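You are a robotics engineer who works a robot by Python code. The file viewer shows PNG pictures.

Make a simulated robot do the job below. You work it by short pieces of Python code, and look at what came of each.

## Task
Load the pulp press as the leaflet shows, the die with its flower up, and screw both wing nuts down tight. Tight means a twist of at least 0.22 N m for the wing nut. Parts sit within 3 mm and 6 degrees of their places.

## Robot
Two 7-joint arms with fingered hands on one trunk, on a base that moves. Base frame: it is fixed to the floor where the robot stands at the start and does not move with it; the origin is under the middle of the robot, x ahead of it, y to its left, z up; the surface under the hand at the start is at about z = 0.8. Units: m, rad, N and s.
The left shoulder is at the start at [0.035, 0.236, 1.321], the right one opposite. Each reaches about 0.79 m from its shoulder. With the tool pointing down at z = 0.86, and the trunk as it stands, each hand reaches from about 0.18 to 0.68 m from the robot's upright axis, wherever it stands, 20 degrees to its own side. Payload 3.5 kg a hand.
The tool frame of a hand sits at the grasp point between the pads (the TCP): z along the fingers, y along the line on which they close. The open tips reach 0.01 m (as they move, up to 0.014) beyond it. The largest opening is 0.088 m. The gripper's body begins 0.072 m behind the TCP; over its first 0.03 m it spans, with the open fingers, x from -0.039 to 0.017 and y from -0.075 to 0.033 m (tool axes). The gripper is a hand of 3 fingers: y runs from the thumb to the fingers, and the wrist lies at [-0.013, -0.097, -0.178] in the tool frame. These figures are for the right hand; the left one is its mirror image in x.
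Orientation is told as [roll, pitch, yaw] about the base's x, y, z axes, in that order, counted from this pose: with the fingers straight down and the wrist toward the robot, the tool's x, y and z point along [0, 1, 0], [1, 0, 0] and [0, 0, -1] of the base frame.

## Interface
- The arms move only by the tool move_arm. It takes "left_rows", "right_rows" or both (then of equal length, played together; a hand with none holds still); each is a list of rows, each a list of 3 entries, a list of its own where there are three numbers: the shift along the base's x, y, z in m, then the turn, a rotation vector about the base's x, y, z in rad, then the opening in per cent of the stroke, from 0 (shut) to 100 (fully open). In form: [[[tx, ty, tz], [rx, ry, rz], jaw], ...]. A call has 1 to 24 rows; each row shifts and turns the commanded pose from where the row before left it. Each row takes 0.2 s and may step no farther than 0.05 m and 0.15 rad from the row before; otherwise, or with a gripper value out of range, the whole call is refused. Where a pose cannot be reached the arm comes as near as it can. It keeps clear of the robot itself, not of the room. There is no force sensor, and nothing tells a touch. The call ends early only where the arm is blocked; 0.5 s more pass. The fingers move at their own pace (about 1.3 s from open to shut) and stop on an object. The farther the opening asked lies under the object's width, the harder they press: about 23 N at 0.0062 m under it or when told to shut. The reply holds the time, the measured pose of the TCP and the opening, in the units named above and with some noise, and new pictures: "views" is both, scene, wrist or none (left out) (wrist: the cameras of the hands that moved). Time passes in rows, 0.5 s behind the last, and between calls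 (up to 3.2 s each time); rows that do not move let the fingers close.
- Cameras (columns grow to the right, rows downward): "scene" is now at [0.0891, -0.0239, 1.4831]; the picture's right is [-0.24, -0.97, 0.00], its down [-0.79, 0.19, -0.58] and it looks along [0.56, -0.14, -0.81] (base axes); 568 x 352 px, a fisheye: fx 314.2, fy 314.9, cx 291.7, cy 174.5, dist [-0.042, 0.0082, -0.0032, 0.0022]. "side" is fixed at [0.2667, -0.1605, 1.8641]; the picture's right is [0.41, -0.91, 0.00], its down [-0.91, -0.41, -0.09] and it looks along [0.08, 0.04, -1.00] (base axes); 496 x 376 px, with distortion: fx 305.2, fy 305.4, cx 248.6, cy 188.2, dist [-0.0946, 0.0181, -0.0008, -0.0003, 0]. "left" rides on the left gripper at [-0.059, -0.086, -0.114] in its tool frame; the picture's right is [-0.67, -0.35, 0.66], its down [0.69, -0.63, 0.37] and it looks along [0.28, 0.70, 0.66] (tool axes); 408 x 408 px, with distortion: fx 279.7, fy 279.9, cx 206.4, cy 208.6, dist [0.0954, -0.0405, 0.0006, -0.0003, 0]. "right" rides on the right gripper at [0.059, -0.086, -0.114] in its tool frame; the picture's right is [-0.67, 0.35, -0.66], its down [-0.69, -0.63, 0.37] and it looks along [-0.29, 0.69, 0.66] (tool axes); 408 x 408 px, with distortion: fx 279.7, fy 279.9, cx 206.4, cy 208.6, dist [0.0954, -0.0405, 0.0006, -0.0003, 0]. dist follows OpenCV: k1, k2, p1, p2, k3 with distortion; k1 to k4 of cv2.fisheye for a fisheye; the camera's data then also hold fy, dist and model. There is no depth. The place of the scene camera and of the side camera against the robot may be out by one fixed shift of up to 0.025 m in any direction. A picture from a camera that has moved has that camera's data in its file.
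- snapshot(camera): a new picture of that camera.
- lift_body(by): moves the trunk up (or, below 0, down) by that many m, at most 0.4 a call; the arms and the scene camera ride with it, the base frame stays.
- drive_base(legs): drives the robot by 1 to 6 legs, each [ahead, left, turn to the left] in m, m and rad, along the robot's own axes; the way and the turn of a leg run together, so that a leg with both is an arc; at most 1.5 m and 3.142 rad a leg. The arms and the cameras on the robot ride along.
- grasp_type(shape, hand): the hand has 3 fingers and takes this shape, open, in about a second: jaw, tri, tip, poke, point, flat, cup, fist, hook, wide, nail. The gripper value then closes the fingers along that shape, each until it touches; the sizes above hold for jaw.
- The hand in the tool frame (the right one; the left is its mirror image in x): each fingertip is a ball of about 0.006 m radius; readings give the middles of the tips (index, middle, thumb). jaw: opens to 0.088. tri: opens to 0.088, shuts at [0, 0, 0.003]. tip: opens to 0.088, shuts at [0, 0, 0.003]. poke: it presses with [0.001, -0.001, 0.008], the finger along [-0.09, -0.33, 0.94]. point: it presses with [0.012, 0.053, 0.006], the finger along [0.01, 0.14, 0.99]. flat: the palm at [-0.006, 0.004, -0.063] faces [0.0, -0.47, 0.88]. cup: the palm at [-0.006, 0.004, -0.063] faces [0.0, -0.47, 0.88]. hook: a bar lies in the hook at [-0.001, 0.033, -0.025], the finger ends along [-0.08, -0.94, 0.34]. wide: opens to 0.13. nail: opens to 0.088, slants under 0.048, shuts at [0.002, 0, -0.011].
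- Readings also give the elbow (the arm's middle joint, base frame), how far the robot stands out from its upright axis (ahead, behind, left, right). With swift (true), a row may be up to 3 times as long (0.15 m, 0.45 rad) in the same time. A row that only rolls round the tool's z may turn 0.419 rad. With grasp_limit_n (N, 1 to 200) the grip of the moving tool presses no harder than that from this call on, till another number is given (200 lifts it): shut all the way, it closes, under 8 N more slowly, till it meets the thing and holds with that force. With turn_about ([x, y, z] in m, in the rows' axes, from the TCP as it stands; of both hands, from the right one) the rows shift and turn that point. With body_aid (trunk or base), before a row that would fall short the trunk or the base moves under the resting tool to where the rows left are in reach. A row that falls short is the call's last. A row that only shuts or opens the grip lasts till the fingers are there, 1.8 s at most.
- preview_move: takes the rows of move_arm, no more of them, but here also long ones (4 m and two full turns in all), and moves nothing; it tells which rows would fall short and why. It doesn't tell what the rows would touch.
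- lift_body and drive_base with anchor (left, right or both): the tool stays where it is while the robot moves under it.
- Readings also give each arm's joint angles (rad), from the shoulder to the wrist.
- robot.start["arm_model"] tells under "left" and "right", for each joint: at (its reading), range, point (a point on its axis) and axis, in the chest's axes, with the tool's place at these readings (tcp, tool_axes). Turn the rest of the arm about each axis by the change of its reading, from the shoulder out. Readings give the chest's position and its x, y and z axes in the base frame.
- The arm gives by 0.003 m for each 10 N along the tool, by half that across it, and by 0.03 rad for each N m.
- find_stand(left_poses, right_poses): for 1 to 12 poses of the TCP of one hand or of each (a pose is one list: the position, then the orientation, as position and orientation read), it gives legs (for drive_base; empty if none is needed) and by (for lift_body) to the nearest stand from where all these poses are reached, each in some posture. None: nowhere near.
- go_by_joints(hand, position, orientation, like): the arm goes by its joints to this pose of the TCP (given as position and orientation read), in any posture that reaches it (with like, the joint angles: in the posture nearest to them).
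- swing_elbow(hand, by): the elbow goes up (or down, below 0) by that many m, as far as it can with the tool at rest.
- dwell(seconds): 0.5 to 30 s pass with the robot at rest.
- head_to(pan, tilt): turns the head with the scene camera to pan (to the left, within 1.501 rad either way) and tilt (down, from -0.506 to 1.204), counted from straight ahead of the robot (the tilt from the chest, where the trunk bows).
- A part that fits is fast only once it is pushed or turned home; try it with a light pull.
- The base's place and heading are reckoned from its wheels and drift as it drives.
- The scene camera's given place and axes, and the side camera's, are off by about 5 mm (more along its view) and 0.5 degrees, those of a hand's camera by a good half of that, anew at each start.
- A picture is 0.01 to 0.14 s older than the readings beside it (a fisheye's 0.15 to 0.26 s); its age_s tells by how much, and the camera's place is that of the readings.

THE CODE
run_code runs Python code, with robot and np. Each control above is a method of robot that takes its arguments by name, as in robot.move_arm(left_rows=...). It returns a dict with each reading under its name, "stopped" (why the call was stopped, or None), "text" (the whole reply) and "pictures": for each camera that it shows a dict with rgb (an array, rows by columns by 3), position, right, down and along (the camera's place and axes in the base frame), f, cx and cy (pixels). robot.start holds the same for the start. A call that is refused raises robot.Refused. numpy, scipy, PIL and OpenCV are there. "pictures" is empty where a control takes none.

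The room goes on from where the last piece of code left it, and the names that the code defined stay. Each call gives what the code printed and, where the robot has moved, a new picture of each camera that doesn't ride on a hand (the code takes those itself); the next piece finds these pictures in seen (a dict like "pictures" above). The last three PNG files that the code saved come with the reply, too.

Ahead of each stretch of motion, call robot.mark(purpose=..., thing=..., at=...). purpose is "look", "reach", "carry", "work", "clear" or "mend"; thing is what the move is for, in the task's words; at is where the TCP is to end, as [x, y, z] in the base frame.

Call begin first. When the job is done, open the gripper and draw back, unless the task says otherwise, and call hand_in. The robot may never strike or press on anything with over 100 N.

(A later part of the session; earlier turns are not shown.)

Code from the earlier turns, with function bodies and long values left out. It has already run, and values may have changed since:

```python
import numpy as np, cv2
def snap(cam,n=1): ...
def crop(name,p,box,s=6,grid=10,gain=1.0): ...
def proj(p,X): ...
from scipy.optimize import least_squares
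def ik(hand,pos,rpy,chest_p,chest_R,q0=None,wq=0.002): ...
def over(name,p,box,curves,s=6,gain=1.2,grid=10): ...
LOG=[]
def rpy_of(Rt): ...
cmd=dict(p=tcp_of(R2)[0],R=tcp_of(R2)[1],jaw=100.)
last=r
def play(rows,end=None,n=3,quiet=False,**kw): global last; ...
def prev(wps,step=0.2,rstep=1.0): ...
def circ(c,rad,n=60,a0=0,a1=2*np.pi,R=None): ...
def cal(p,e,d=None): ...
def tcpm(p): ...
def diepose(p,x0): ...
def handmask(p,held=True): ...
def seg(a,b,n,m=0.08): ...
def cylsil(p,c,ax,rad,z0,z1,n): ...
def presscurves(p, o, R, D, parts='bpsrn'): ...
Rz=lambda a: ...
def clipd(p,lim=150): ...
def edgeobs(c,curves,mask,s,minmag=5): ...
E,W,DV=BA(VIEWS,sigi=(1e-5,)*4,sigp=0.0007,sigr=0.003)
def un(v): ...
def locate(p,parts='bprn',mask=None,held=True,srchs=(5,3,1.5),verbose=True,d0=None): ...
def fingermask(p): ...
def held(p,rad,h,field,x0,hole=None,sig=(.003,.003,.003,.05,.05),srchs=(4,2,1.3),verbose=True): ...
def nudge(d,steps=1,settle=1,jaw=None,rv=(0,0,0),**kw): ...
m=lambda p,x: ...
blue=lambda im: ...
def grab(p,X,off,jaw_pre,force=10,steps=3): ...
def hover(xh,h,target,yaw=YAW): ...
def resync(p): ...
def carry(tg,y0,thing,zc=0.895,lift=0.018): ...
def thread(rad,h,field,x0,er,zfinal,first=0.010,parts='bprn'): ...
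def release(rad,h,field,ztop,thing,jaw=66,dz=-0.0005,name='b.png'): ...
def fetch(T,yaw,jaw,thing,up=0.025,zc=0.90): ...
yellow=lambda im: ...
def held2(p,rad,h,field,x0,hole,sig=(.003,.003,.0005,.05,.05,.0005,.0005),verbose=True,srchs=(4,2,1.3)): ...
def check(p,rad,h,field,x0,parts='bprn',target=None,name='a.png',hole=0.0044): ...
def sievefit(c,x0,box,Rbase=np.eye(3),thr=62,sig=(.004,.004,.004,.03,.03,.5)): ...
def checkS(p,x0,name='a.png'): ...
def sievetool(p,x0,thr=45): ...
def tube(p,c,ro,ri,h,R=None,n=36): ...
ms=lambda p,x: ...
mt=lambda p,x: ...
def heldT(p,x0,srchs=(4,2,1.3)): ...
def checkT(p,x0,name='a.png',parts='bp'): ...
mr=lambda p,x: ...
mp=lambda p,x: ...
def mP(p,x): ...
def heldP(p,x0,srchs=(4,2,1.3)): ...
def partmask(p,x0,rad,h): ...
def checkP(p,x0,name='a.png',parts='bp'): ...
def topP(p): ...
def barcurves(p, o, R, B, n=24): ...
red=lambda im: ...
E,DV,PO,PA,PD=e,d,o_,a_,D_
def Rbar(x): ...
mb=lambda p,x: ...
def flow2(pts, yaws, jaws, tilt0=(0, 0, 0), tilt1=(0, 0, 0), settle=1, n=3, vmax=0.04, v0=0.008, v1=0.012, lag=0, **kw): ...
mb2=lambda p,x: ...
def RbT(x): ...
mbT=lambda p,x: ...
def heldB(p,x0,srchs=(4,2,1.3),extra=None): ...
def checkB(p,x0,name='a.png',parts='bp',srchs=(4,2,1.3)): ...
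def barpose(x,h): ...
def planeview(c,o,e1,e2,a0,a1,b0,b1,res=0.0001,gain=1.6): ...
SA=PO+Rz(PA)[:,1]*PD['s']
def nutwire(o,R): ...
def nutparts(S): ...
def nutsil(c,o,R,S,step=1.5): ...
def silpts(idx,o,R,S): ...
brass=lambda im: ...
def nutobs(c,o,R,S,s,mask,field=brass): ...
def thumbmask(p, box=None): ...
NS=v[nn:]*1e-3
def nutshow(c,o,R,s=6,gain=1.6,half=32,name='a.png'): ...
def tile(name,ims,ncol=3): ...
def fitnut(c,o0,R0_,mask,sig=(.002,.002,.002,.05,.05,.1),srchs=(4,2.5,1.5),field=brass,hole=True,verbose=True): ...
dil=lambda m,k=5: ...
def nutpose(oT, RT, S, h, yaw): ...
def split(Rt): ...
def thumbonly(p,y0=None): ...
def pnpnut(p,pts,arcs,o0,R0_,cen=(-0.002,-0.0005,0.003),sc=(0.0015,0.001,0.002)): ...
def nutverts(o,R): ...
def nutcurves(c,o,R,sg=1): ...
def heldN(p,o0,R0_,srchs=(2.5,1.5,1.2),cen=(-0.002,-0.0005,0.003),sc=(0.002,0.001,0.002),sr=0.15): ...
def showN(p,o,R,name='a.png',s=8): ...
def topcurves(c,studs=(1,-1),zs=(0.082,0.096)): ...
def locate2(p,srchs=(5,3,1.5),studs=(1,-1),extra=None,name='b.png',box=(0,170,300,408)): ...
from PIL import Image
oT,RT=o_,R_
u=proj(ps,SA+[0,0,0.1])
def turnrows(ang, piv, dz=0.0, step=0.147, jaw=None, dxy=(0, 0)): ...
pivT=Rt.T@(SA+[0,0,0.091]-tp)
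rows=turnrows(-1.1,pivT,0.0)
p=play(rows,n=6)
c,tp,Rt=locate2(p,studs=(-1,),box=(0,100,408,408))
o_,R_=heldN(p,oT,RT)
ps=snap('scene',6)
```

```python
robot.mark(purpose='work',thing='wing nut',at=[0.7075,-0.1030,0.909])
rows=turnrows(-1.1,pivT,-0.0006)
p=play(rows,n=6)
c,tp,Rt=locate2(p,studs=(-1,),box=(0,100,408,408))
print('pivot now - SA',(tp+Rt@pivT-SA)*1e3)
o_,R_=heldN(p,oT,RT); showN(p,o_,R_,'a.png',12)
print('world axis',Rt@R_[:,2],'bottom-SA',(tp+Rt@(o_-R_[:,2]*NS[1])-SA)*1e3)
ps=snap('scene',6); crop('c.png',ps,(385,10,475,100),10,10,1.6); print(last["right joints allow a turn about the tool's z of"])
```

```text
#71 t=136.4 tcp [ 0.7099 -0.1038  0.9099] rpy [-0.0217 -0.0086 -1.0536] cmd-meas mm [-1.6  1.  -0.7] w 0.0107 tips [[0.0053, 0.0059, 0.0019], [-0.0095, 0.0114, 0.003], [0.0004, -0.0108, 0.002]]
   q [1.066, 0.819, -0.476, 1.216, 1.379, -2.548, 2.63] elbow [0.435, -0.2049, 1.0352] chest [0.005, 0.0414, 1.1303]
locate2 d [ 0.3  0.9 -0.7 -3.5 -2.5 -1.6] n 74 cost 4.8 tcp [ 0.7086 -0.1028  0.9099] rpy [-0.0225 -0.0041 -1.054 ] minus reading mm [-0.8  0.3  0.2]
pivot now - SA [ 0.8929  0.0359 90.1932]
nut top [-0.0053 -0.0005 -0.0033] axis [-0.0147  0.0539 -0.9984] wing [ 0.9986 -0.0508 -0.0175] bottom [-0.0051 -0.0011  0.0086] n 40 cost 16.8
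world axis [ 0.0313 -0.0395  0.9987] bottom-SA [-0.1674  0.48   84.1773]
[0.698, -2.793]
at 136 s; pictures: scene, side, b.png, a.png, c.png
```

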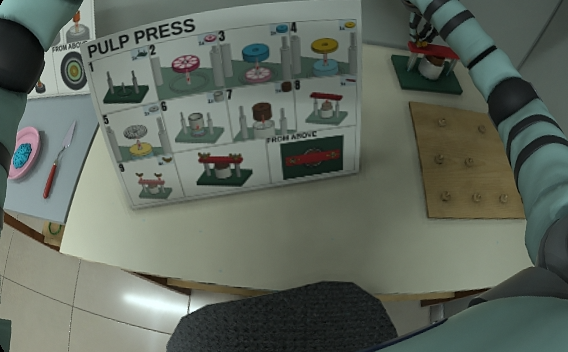

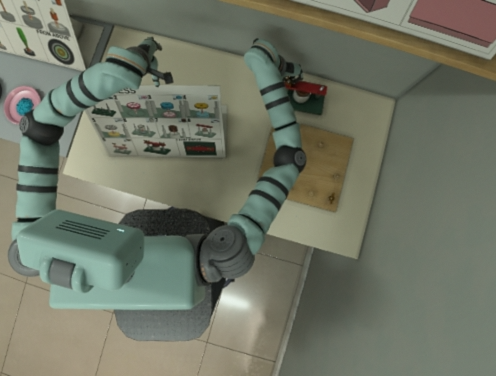

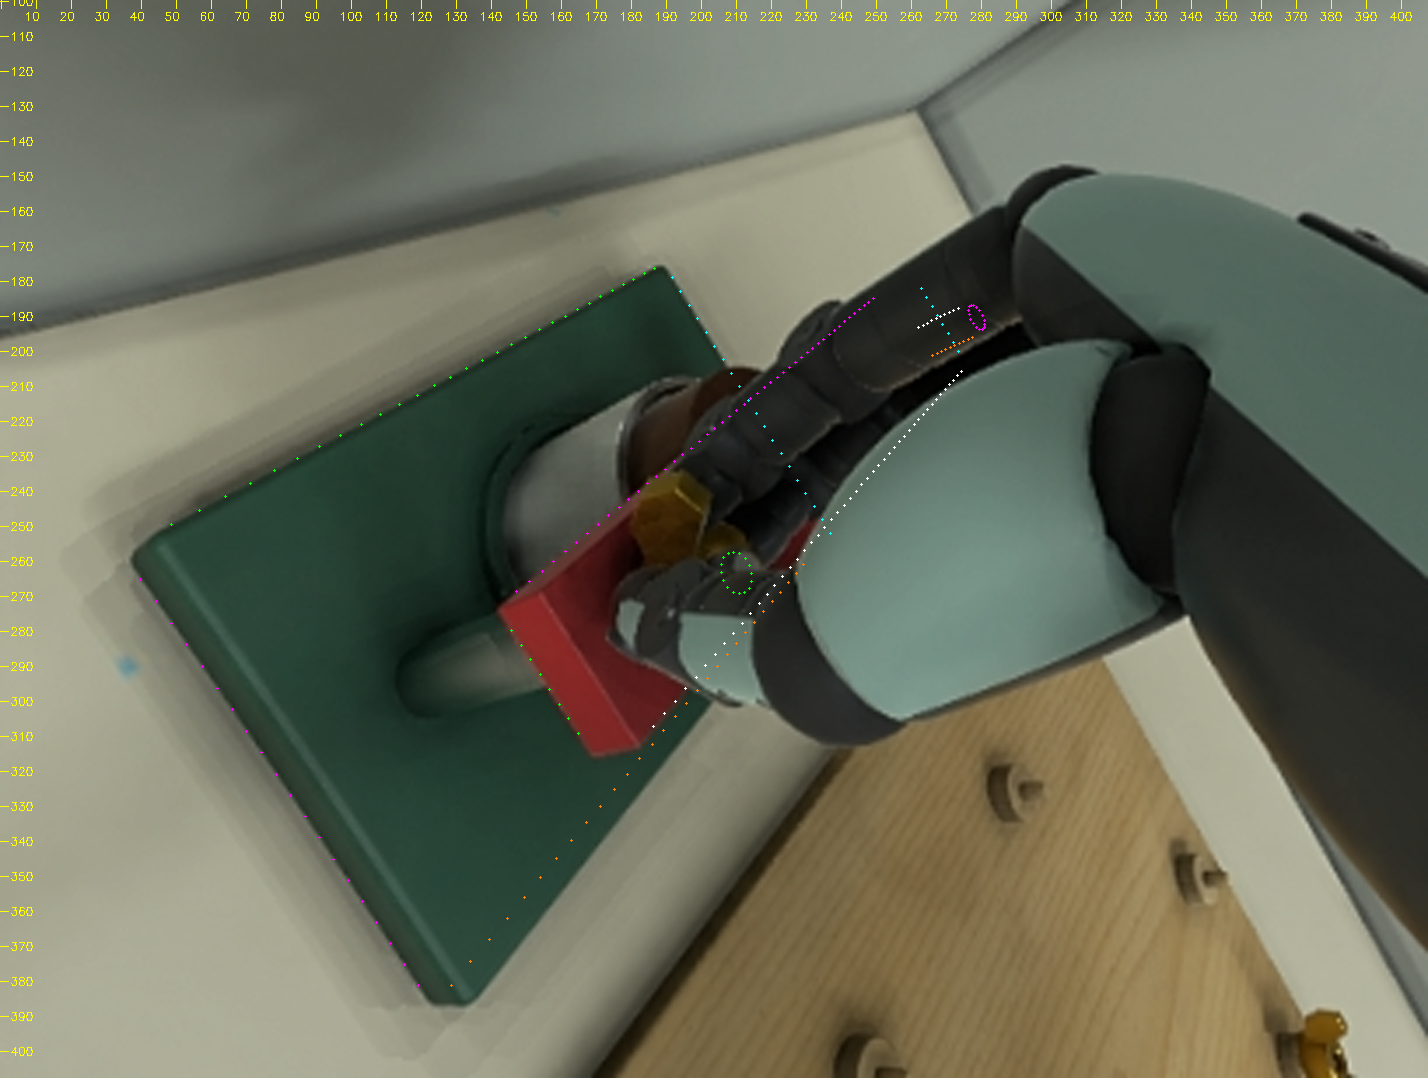

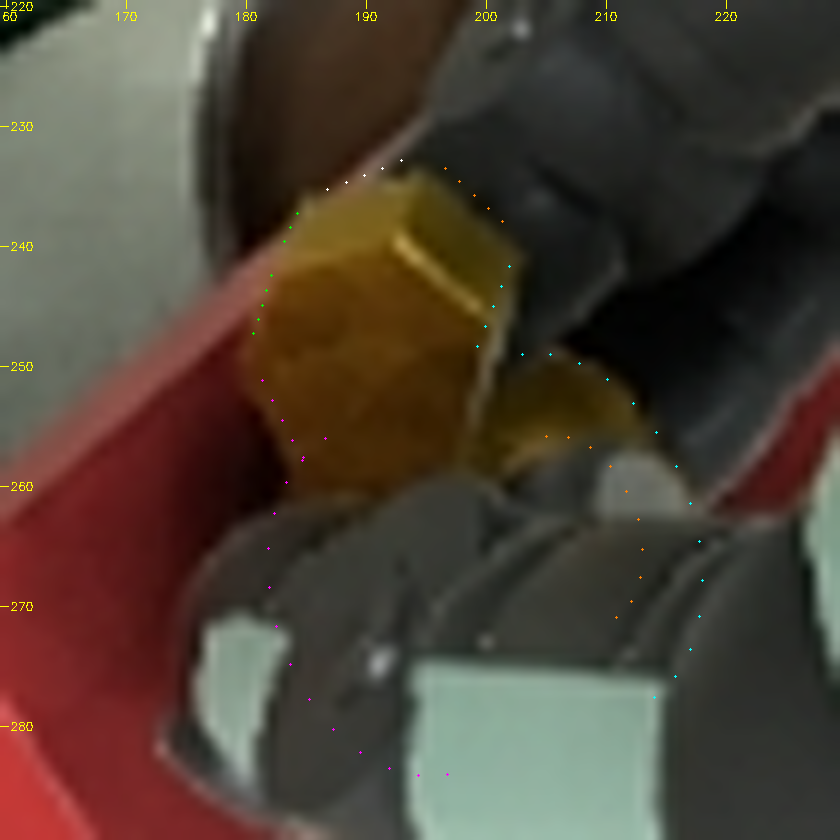

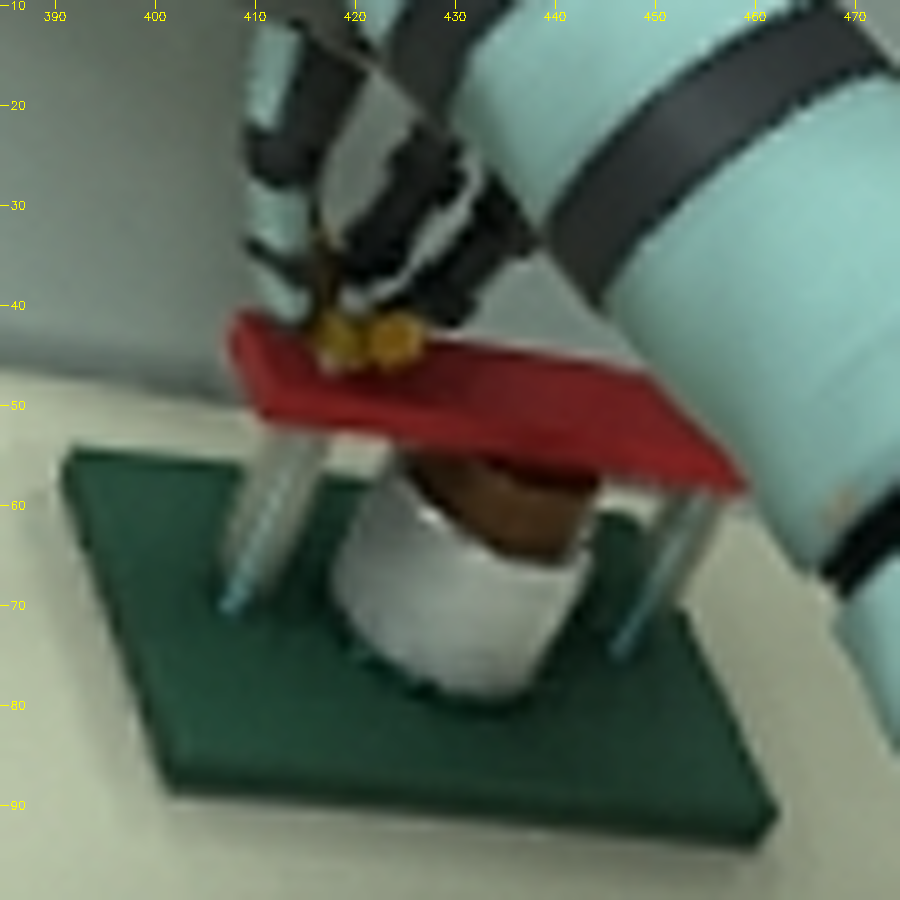

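```python
def upR(a): return Rz(a)
ims=[]
for k in (68,69,70,71):
    pk=LOG[k]; c_,tp_,Rt_=pk['loc']
    ims.append(over('t.png',c_,(170,225,225,280),[circ(SA+[0,0,0.098],0.0032,24),circ(SA+[0,0,0.096],0.0083,40)],10,1.9))
Image.fromarray(np.vstack([np.hstack(ims[:2]),np.hstack(ims[2:])])).save('a.png')
import os; os.remove('t.png')
```

```text
at 136 s; pictures: a.png
```

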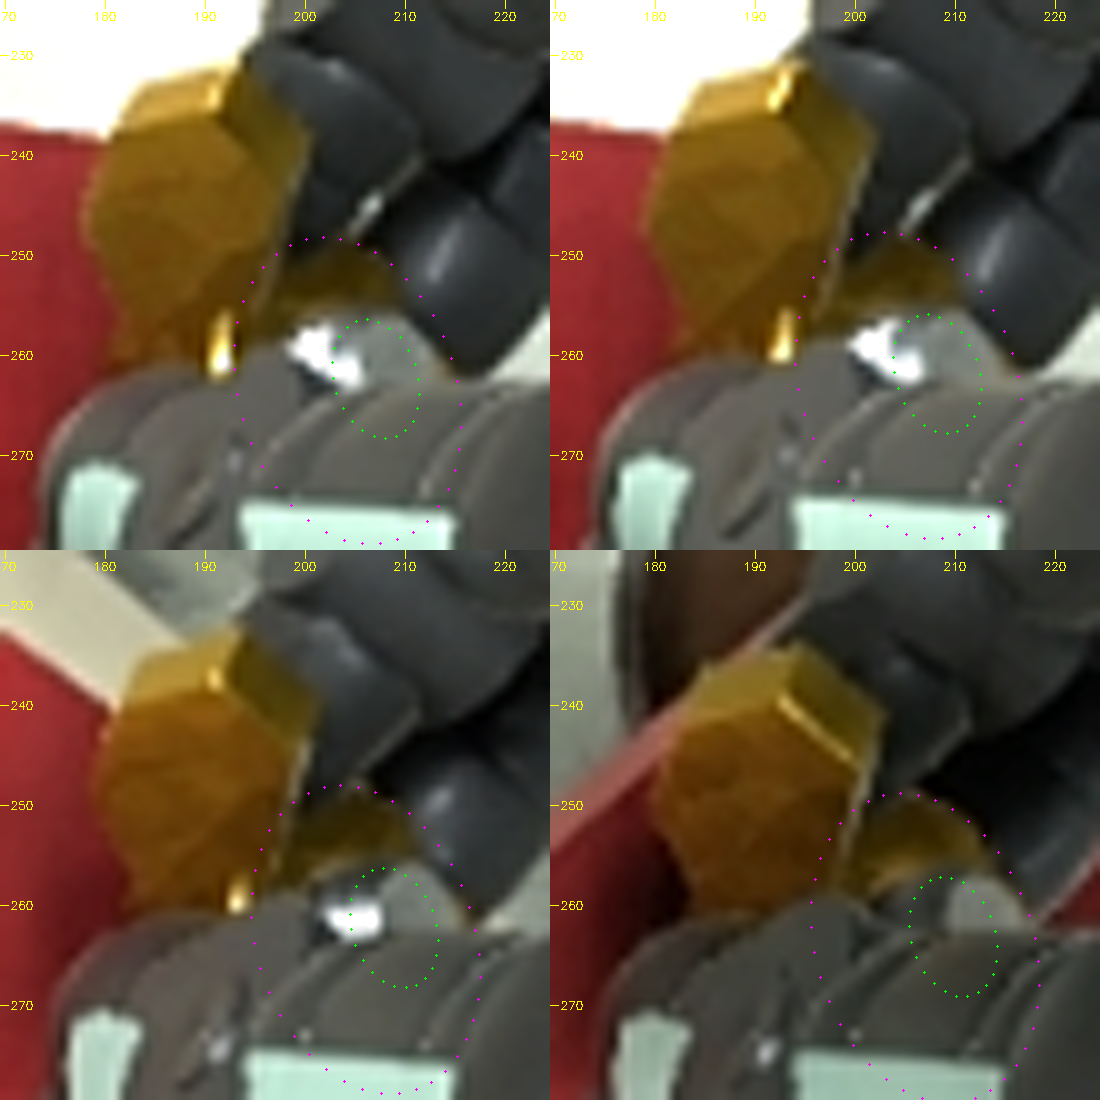

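```python
def shifted(c,d):
    c2=dict(c); c2['position']=np.array(c['position'])-d; return c2
HT=0.1005
def fitrel(pk,h0=0.096,show=True):
    c_,tp_,Rt_=pk['loc']; yaw=rpy_of(Rt_)[2]; mk=thumbonly(pk)
    lum=pk['rgb'].astype(float); tb=dict(c_); tb['rgb']=np.dstack([brass(lum),brass(lum),np.minimum(lum[...,1],110)*0.7])
    dd=c_['position']-SA; a=np.arctan2(dd[1],dd[0])
    def curves(x):
        S=SA+np.array(c_['right'])*x[0]*1e-3+np.array(c_['down'])*x[1]*1e-3
        cs=nutcurves(c_,S+[0,0,h0+x[2]*1e-3],Rz(yaw+np.pi/2+x[3]*0.05))
        return cs[:6]+[cs[7]]+[circ(S+[0,0,HT],0.0031,14,a+2.2,a+4.4)]
    x=np.zeros(4)
    for s in (2.5,1.5,1.2):
        cs=curves(x); e,nr,ok=edgeobs(tb,cs[:-1],mk,s,minmag=4); e2,nr2,ok2=edgeobs(c_,cs[-1:],None,s,minmag=4)
        u2=proj(c_,cs[-1]); ok2&=u2[:,1]<261
        e,nr,ok=np.r_[e,e2],np.r_[nr,nr2],np.r_[ok,ok2]
        def f(x):
            z=(((proj(c_,np.concatenate(curves(x)))-e)*nr).sum(1)/0.35)[ok]
            return np.r_[np.sign(z)*np.sqrt(np.log1p(z*z)),x[:2]/1.0]
        o=least_squares(f,x,method='lm'); x=o.x
    print('shift',np.round(x[:2],2),'hub top',round(h0*1e3+x[2],2),'wing-hand',round(x[3]*0.05,3),'n',ok.sum(),ok2.sum(),'cost',round(o.cost,1))
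    return over('a.png',c_,(170,225,225,280),curves(x),10,1.9)
tile('a.png',[fitrel(LOG[k]) for k in (68,69,70,71)],2)
```

```text
shift [-0.42  0.41] hub top 95.97 wing-hand -0.062 n 40 8 cost 9.0
shift [-0.42  0.43] hub top 96.05 wing-hand -0.039 n 42 9 cost 9.1
shift [-0.32  0.42] hub top 95.82 wing-hand 0.026 n 40 8 cost 12.3
shift [-0.11  0.22] hub top 95.54 wing-hand -0.017 n 41 8 cost 16.1
at 136 s; pictures: a.png
```

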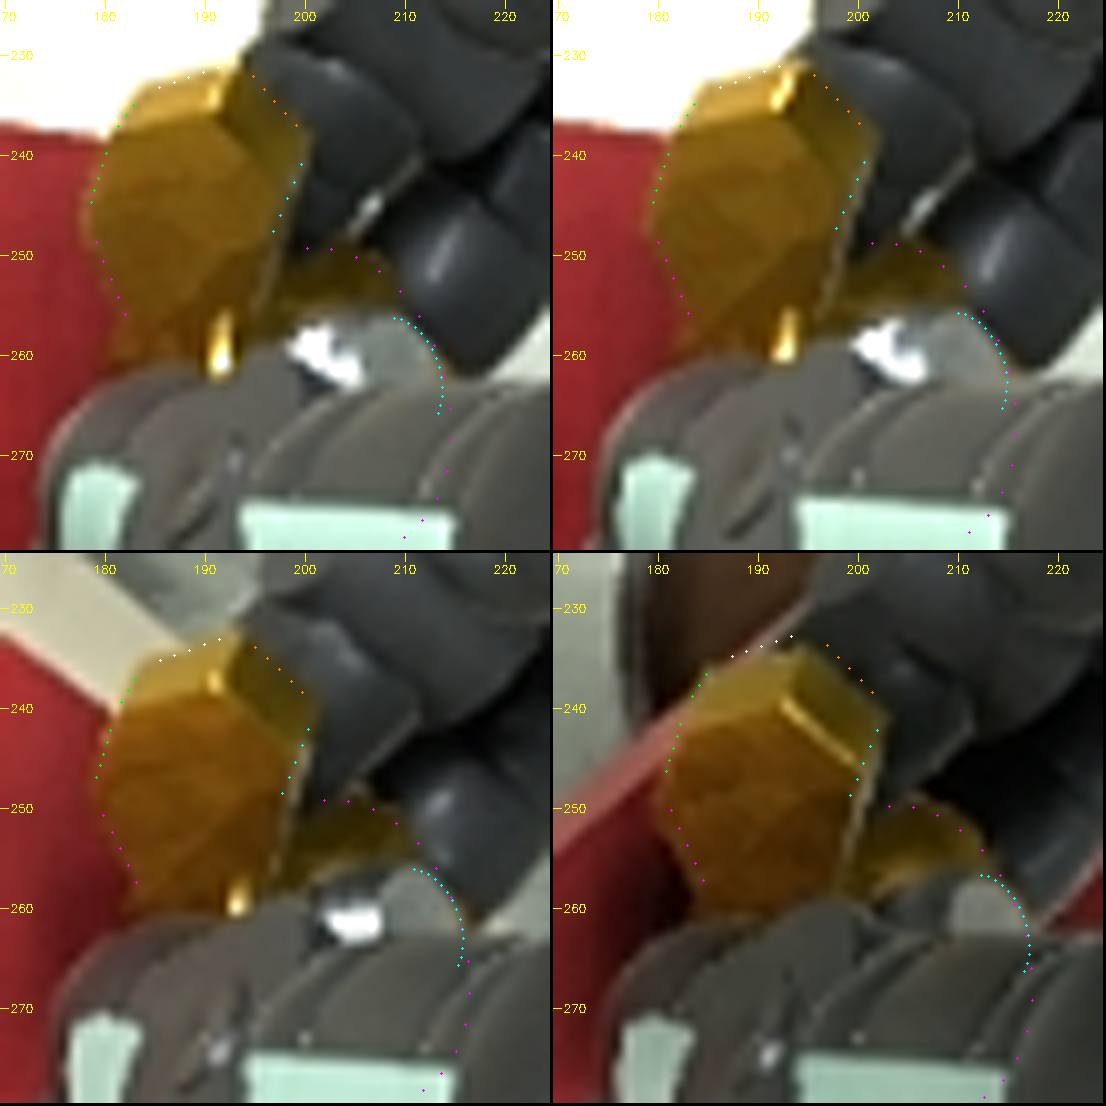

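```python
cp=np.array(last['chest position']); cR=np.array(last['chest axes']).T
q0=np.array(last['right_joint angles'])
N2=np.array(W['nut2']); print(N2)
for yaw1 in (-1.43,1.71):
    q_=q0.copy(); print('yaw',yaw1)
    for f in np.linspace(0,1,7):
        P_=(1-f)*np.array([0.708,-0.103,0.96])+f*(N2+[0,0,0.03]); y_=-1.05+f*(yaw1+1.05)
        q_,e_,el=ik('right',P_,[0,0,y_],cp,cR,q_); print(np.round(P_,3),round(y_,2),np.round(q_,2),round(e_,4),np.round(el,3))
    prev([(cmd['p']+[0,0,0.05],None,40),(N2+[0,0,0.03],None,None),(N2+[0,0,0.03],yaw1,None),(N2+[0,0,-0.003],yaw1,None)] if yaw1<0 else [(cmd['p']+[0,0,0.05],None,40),((cmd['p']+N2)/2+[0,0,0.04],0.3,None),(N2+[0,0,0.03],yaw1,None),(N2+[0,0,-0.003],yaw1,None)],0.05,0.3)
```

```text
[ 0.416  -0.3942  0.8307]
yaw -1.43
[ 0.708 -0.103  0.96 ] -1.05 [ 1.12  0.86 -0.45  1.25  1.54 -2.7   2.72] 0.0 [ 0.44  -0.203  1.053]
[ 0.659 -0.152  0.943] -1.11 [ 1.01  1.15 -0.63  1.55  1.87 -2.68  3.  ] 0.0 [ 0.418 -0.284  1.077]
[ 0.611 -0.2    0.927] -1.18 [ 1.03  1.46 -0.92  1.8   1.89 -2.32  3.  ] 0.0001 [ 0.387 -0.341  1.135]
[ 0.562 -0.249  0.91 ] -1.24 [ 1.01  1.68 -1.07  1.99  1.83 -2.08  3.  ] 0.0001 [ 0.349 -0.376  1.175]
[ 0.513 -0.297  0.894] -1.3 [ 0.9   1.87 -1.14  2.14  1.73 -1.85  2.99] 0.0 [ 0.309 -0.397  1.208]
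[ 0.465 -0.346  0.877] -1.37 [ 0.81  2.04 -1.26  2.24  1.57 -1.6   2.97] 0.0 [ 0.274 -0.405  1.241]
[ 0.416 -0.394  0.861] -1.43 [ 0.74  2.16 -1.42  2.29  1.38 -1.35  2.97] 0.0 [ 0.248 -0.404  1.266]
every row is in reach
right fingertips at the last pose, as now bent (base frame): [[0.422, -0.401, 0.824], [0.409, -0.408, 0.823], [0.416, -0.385, 0.824]]
yaw 1.71
[ 0.708 -0.103  0.96 ] -1.05 [ 1.12  0.86 -0.45  1.25  1.54 -2.7   2.72] 0.0 [ 0.44  -0.203  1.053]
[ 0.659 -0.152  0.943] -0.59 [ 0.73  1.07 -0.23  1.73  1.41 -2.33  2.15] 0.0 [ 0.388 -0.306  1.024]
[ 0.611 -0.2    0.927] -0.13 [ 0.28  1.07  0.19  1.97  1.32 -1.94  1.44] 0.0001 [ 0.311 -0.369  0.99 ]
[ 0.562 -0.249  0.91 ] 0.33 [ 0.02  0.9   0.57  2.01  1.52 -1.8   0.68] 0.0 [ 0.24  -0.383  0.949]
[ 0.513 -0.297  0.894] 0.79 [-0.1   0.81  0.79  1.9   1.91 -1.93  0.08] 0.0 [ 0.201 -0.387  0.937]
[ 0.465 -0.346  0.877] 1.25 [-0.2   0.85  0.87  1.73  2.32 -2.18 -0.34] 0.0 [ 0.18  -0.405  0.954]
[ 0.416 -0.394  0.861] 1.71 [-0.34  0.95  0.83  1.55  2.66 -2.46 -0.69] 0.0 [ 0.166 -0.428  0.988]
every row is in reach
right fingertips at the last pose, as now bent (base frame): [[0.411, -0.39, 0.824], [0.424, -0.383, 0.823], [0.417, -0.406, 0.824]]
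at 136 s; pictures: scene, side
```

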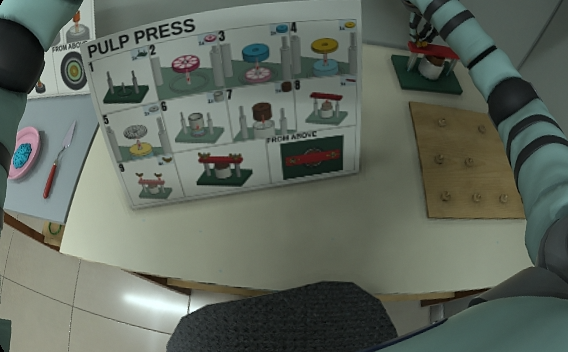

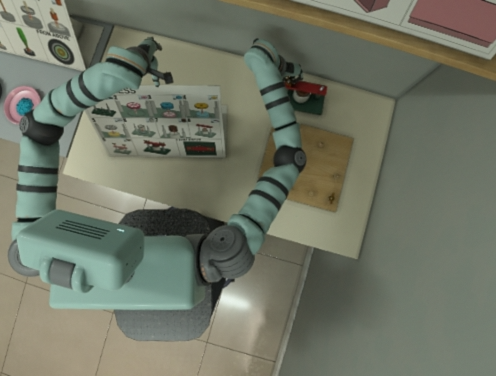

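```python
print(W['nut1'])
for k in range(56,66):
    pk=LOG[k]; a,b=tcpm(pk); print(k,pk['rd']['clock'],a,rpy_of(b),np.round(split(b)[1],3),pk['rd']['right_grip_width'],pk['rd']['right_joint angles'],pk['rd']['right_elbow'])
pk=LOG[71]; crop('a.png',pk,(330,350,408,408),10,10,1.3)
k=[k for k in range(56,66) if LOG[k]['rd']['right_grip_width']>0.03]; print(k)
tile('b.png',[cv2.resize(LOG[i]['rgb'],None,fx=1.5,fy=1.5) for i in range(58,64)],3)
```

```text
[ 0.4939 -0.3817  0.8308]
56 113.9 [ 0.7161 -0.1589  0.9225] [ 0.0084 -0.0042  0.2301] [-0.004  0.008 -0.   ] 0.0218 [0.679, 1.19, -0.23, 1.475, 1.391, -1.422, 0.822] [0.3756, -0.3386, 1.0476]
57 115.0 [ 0.717  -0.1584  0.9102] [ 0.0001 -0.027   0.2136] [-0.027  0.    -0.   ] 0.0223 [0.648, 1.166, -0.215, 1.492, 1.323, -1.396, 0.841] [0.3736, -0.3363, 1.0361]
58 115.9 [ 0.716  -0.158   0.8969] [ 0.0021 -0.027   0.2142] [-0.027  0.002 -0.   ] 0.023 [0.63, 1.15, -0.22, 1.487, 1.297, -1.365, 0.829] [0.3702, -0.3351, 1.0305]
59 117.4 [ 0.7166 -0.1574  0.896 ] [ 0.0006 -0.0274  0.2149] [-0.027  0.001 -0.   ] 0.0411 [0.632, 1.147, -0.222, 1.484, 1.293, -1.363, 0.827] [0.3724, -0.332, 1.0298]
60 121.0 [ 0.4924 -0.3715  0.8572] [0.0017 0.0949 1.6169] [0.095 0.002 0.   ] 0.0351 [-0.276, 1.218, 0.538, 1.459, 2.454, -1.958, -0.885] [0.218, -0.4414, 1.0379]
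61 122.2 [ 0.4926 -0.3851  0.8313] [0.0044 0.1004 1.6901] [0.1   0.004 0.   ] 0.0339 [-0.209, 1.194, 0.468, 1.361, 2.431, -2.007, -0.997] [0.2288, -0.4346, 1.0308]
62 124.2 [ 0.4927 -0.3857  0.8295] [0.0037 0.1022 1.6899] [0.102 0.004 0.   ] 0.0106 [-0.208, 1.189, 0.464, 1.358, 2.424, -2.005, -1.004] [0.2276, -0.4343, 1.0287]
63 125.2 [ 0.4934 -0.3838  0.8478] [0.0034 0.1017 1.6905] [0.102 0.003 0.   ] 0.0105 [-0.236, 1.227, 0.49, 1.382, 2.47, -2.012, -0.972] [0.2275, -0.4389, 1.0412]
64 128.1 [ 0.7034 -0.1032  0.9397] [-0.0259  0.0806  1.1535] [ 0.081 -0.026 -0.001] 0.0105 [0.944, 1.105, -0.325, 1.175, 1.963, -1.658, -0.162] [0.4138, -0.2872, 1.0603]
65 129.1 [ 0.6985 -0.1043  0.929 ] [-0.0452  0.0002  1.1433] [ 0.    -0.045 -0.   ] 0.0111 [0.834, 1.112, -0.255, 1.253, 1.934, -1.539, -0.213] [0.4012, -0.3034, 1.0471]
[59, 60, 61]
at 136 s; pictures: a.png, b.png
```

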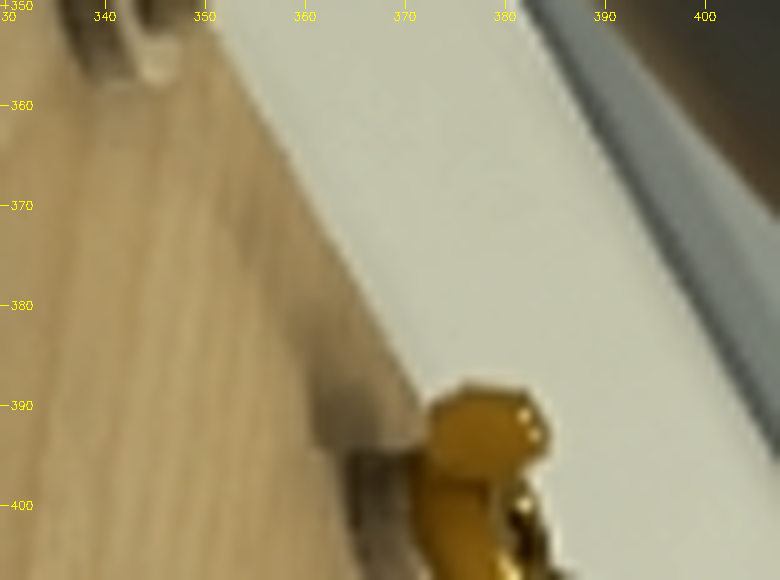

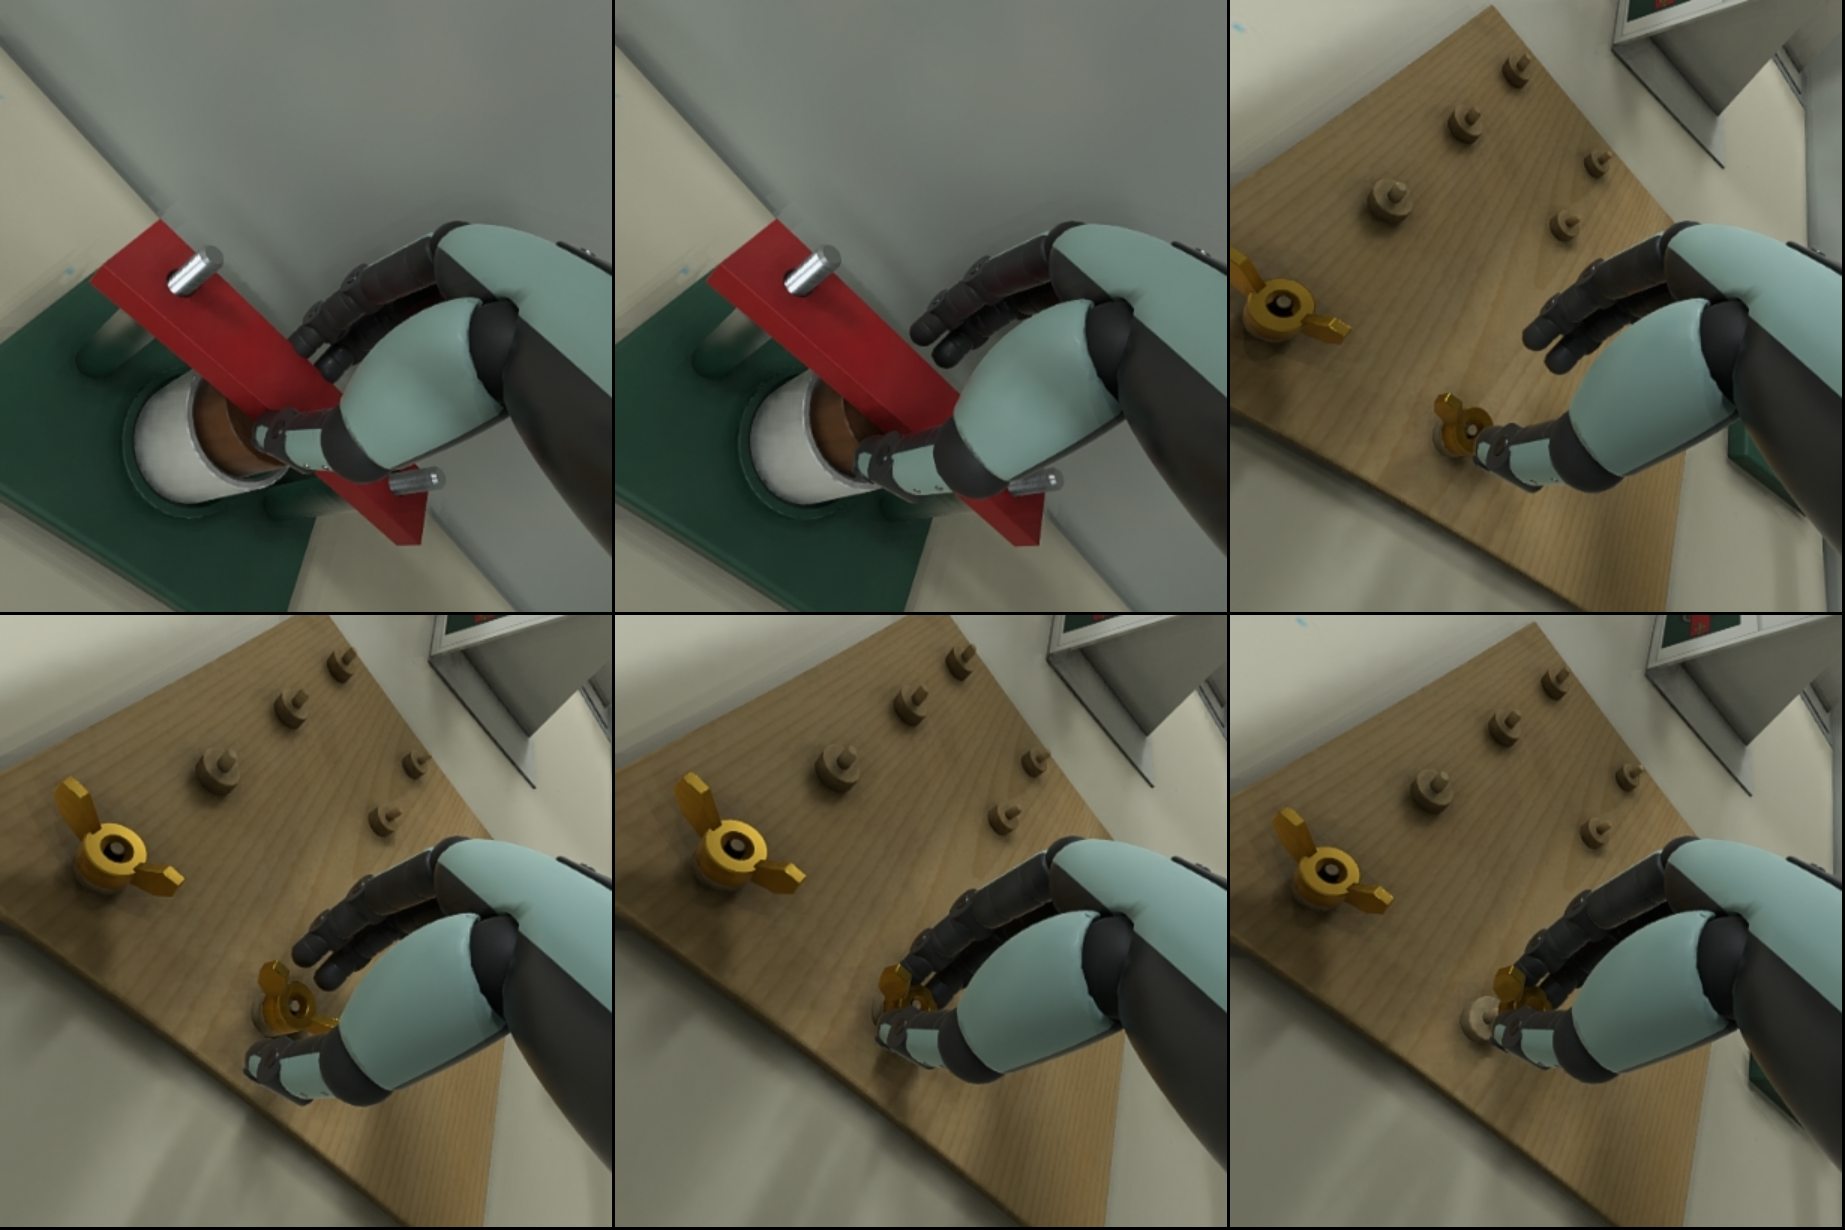

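```python
res=[]
for k in (60,61,62,63):
    c_=cal(LOG[k],E); o,R=fitnut(c_,N2+[0,-0.002,0],Rz(0.14),None,sig=(.004,.004,.002,.03,.03,.15),srchs=(7,4,2.5,1.5)); res.append((o,R))
nutshow(c_,o,R,s=6,half=60,name='a.png')
c_=cal(LOG[61],E); o1,R1_=fitnut(c_,np.array(W['nut1'])+[0,-0.003,0],Rz(0.12),thumbmask(LOG[61]) if 'thumbmask' in globals() else None,sig=(.003,.003,.001,.03,.03,.15))
print(tcpm(LOG[61])[0])
```

```text
nut [ 0.4176 -0.3988  0.8355] axis [-0.0599 -0.0425  0.9973] wing 0.089 n 147 med 0.31
nut [ 0.4166 -0.3965  0.8316] axis [-0.0063  0.0374  0.9993] wing 0.144 n 179 med 0.31
nut [ 0.417  -0.3973  0.8333] axis [0.0001 0.0407 0.9992] wing 0.147 n 182 med 0.33
nut [ 0.4162 -0.3956  0.8328] axis [-0.0091  0.0416  0.9991] wing 0.143 n 164 med 0.31
nut [ 0.4937 -0.3845  0.8313] axis [ 0.012  -0.0071  0.9999] wing 0.152 n 104 med 0.17
[ 0.4926 -0.3851  0.8313]
at 136 s; pictures: a.png
```

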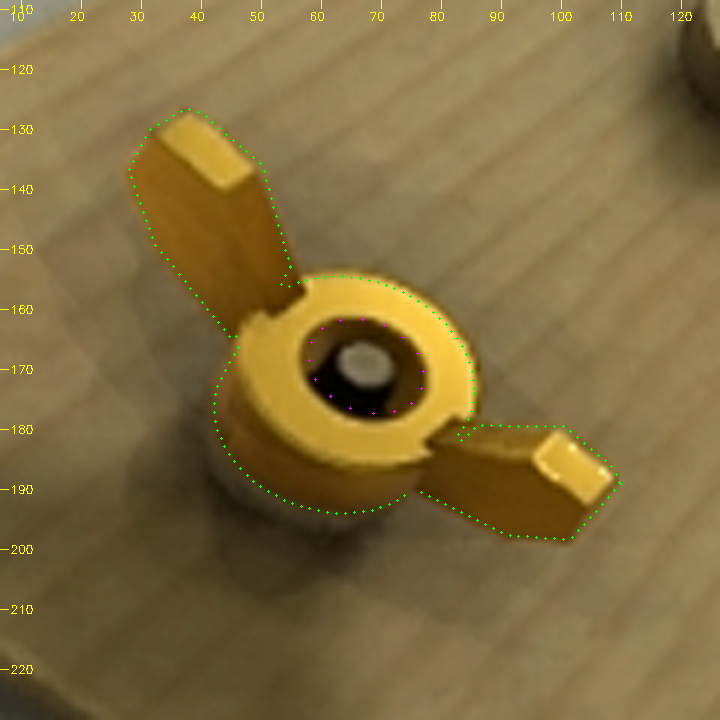

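```python
W['nut2']=np.array([0.4165,-0.3962,0.8313])
robot.mark(purpose='clear',thing='wing nut',at=[0.7086,-0.103,0.911])
p=nudge([0,0,0.001],steps=1,settle=0,jaw=40,n=8) if False else play([[[0,0,0],[0,0,0],40]],n=8)
c,tp,Rt=locate2(p,studs=(),box=(0,100,408,408))
crop('a.png',p,(160,205,250,295),10,10,1.7)
ps=snap('scene',6); crop('c.png',ps,(385,10,475,100),10,10,1.6);
```

```text
#72 t=137.8 tcp [ 0.71   -0.1066  0.9073] rpy [-0.0225 -0.0068 -1.0552] cmd-meas mm [-1.6  3.9  1.9] w 0.0349 tips [[0.005, 0.0241, 0.0032], [-0.0087, 0.0223, 0.0032], [0.0, -0.0246, 0.0016]]
   q [1.063, 0.819, -0.478, 1.216, 1.377, -2.546, 2.632] elbow [0.4327, -0.2027, 1.0341] chest [0.0055, 0.0392, 1.1299]
locate2 d [-0.6  1.3 -2.1 -1.5 -1.7 -0.9] n 77 cost 4.6 tcp [ 0.7087 -0.1042  0.9076] rpy [-0.0226 -0.0044 -1.055 ] minus reading mm [-1.3  1.5  0.2]
at 138 s; pictures: scene, side, b.png, a.png, c.png
```

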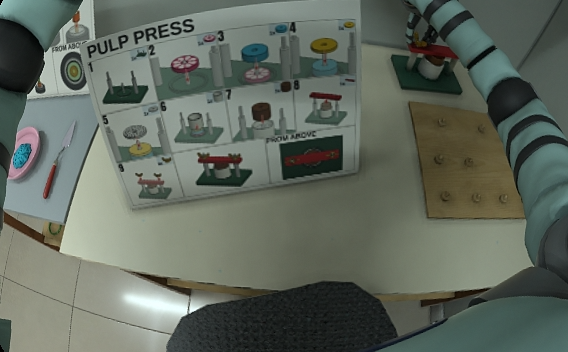

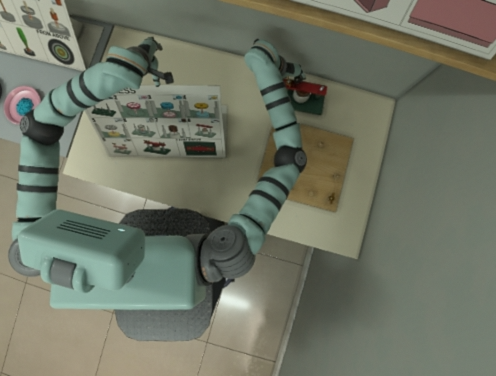

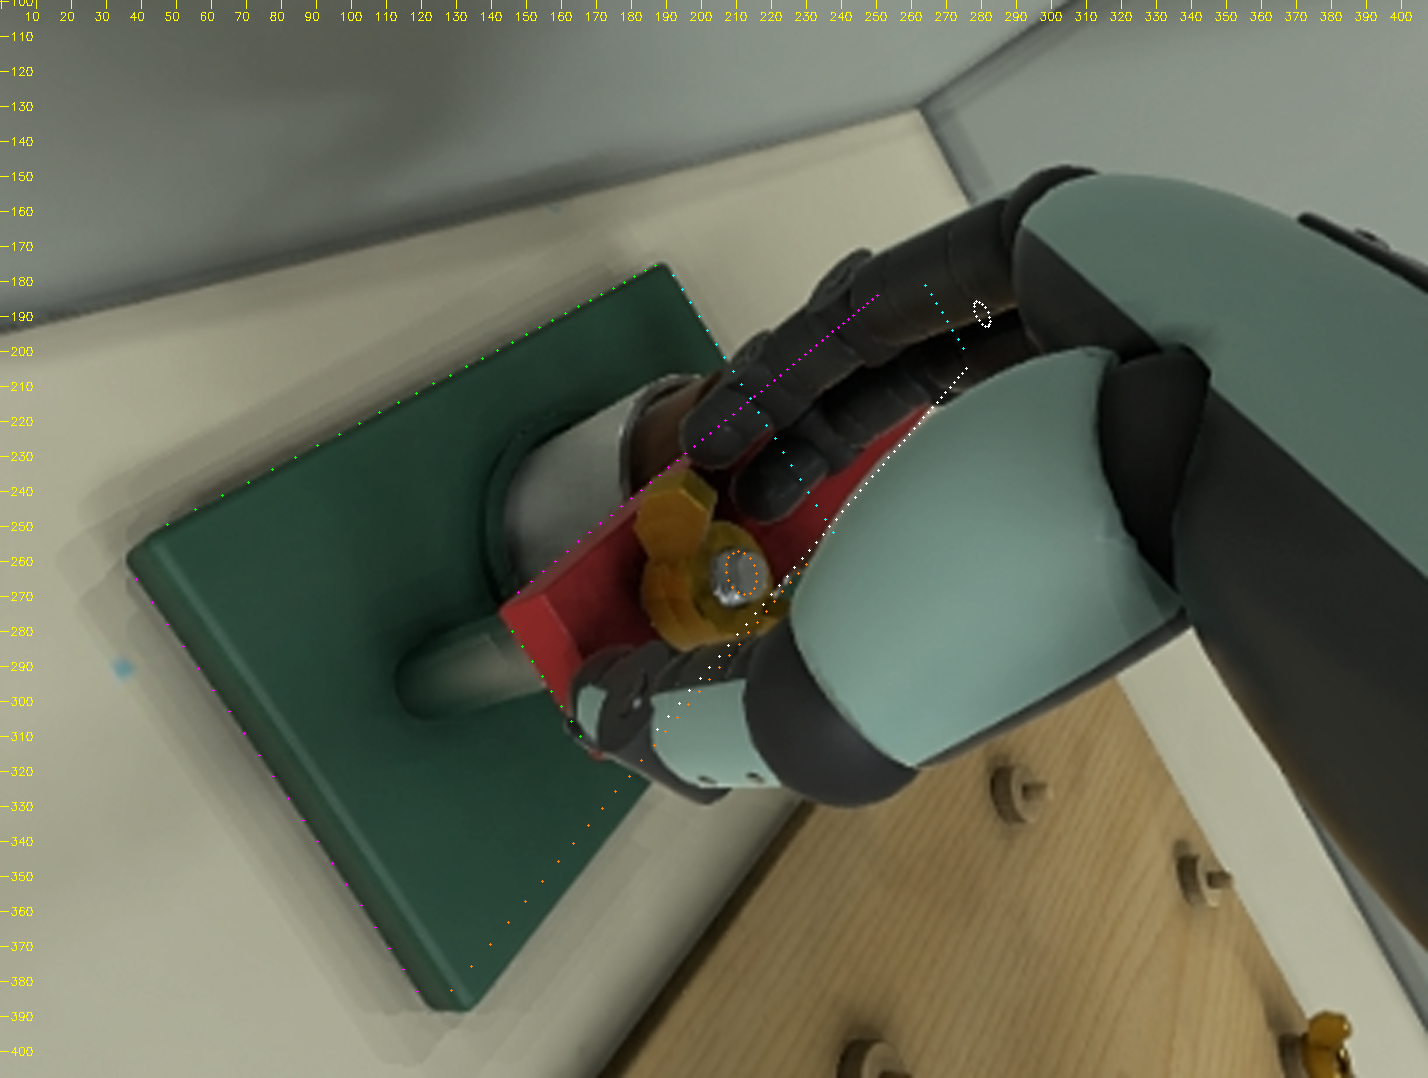

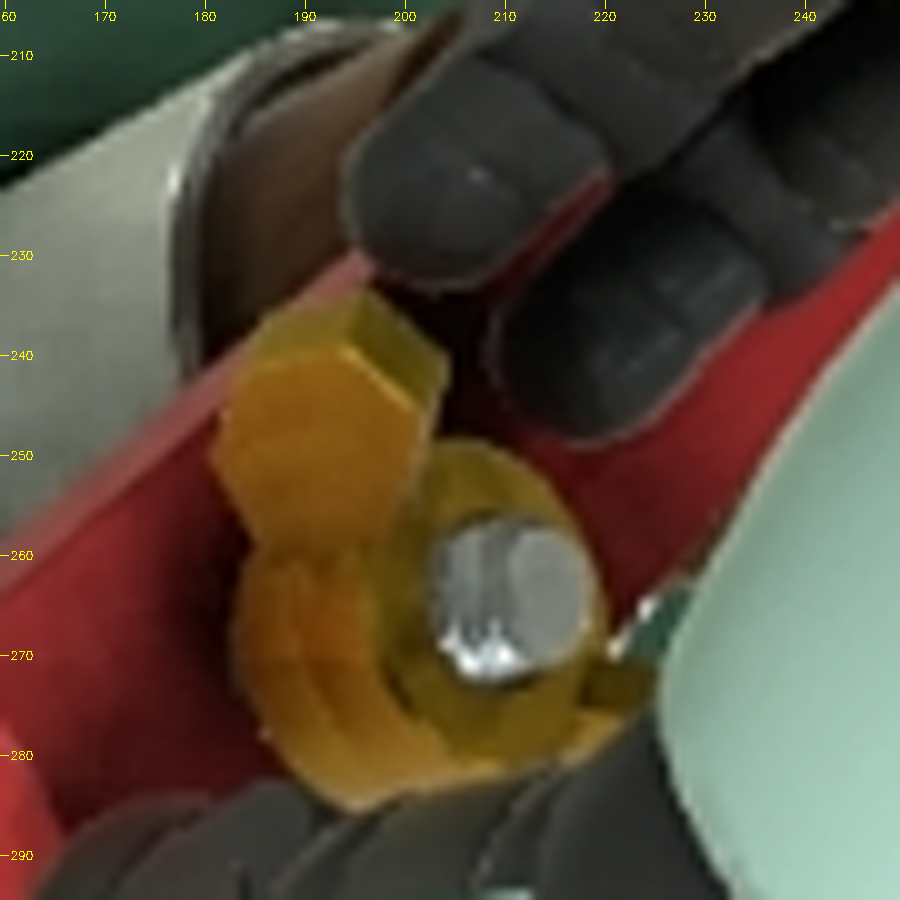

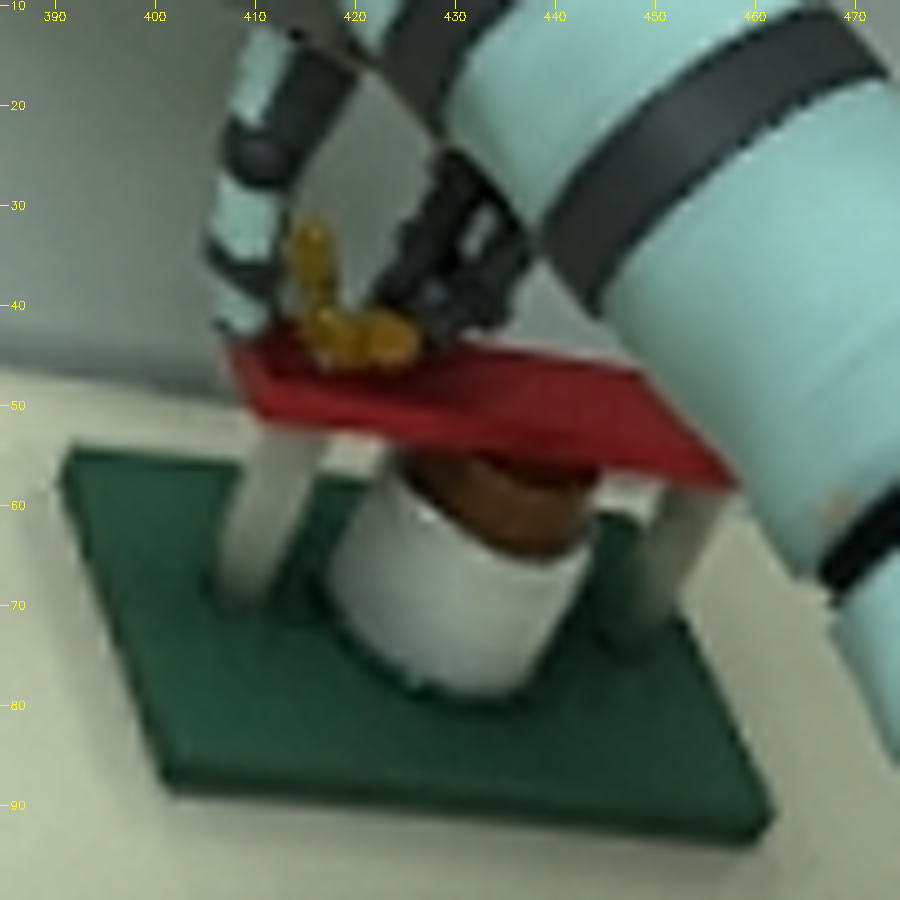

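```python
def fitstud(pk,S,h0,a0,mask=None,c_=None,srchs=(3,2,1.3),half=32,s=12,name='a.png',HT_=None,gain=1.8):
    c_=pk['loc'][0] if c_ is None else c_; HT_=HT if HT_ is None else HT_
    mk=dil(thumbmask(pk),2) if mask is None else mask
    x=np.zeros(4)
    def pose(x):
        S_=S+np.array(c_['right'])*x[0]*1e-3+np.array(c_['down'])*x[1]*1e-3
        return S_,S_+[0,0,h0+x[2]*1e-3],Rz(a0+x[3]*0.05)
    dd=c_['position']-S; a=np.arctan2(dd[1],dd[0])
    top=lambda S_:circ(S_+[0,0,HT_],0.0031,20,a+1.9,a+4.4)
    for sr in srchs:
        S_,o,R=pose(x); idx,nr,e=nutobs(c_,o,R,NS,sr,mk)
        uv=proj(c_,silpts(idx,o,R,NS)); hull=cv2.convexHull(np.float32(proj(c_,np.r_[circ(S_+[0,0,HT_],0.0045,16),circ(o,0.0045,16)])))
        k=np.array([cv2.pointPolygonTest(hull,(float(u[0]),float(u[1])),True)<-1.5 for u in uv]); idx,nr,e=idx[k],nr[k],e[k]
        e2,nr2,ok2=edgeobs(c_,[top(S_)],None,min(sr,2),minmag=5)
        def f(x):
            S_,o,R=pose(x)
            return np.r_[((proj(c_,silpts(idx,o,R,NS))-e)*nr).sum(1)/0.4,(((proj(c_,top(S_))-e2)*nr2).sum(1)/0.25)[ok2],x[:2]/0.7]
        o_=least_squares(f,x,loss='cauchy'); x=o_.x
    S_,o,R=pose(x); h=h0+x[2]*1e-3; an=a0+x[3]*0.05
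    print('shift',np.round(x[:2],2),'hub top mm',round(h*1e3,2),'bottom',round((h-NS[1])*1e3,2),'wing',round(an,3),'n',len(e),ok2.sum(),'med',round(float(np.median(abs(o_.fun)))*0.4,2))
    if name:
        u=proj(c_,o); i2,_=nutsil(c_,o,R,NS); over(name,c_,(u[0]-half,u[1]-half,u[0]+half,u[1]+half),[silpts(i2,o,R,NS),circ(S_+[0,0,HT_],0.0031,24),circ(o,0.0043,24)],s,gain)
    return h,an
hA,aA=fitstud(p,SA,0.0955,-1.055+np.pi/2+0.1)
```

```text
shift [ 0.1  -0.33] hub top mm 96.1 bottom 84.17 wing 0.649 n 66 18 med 0.41
at 138 s; pictures: a.png
```

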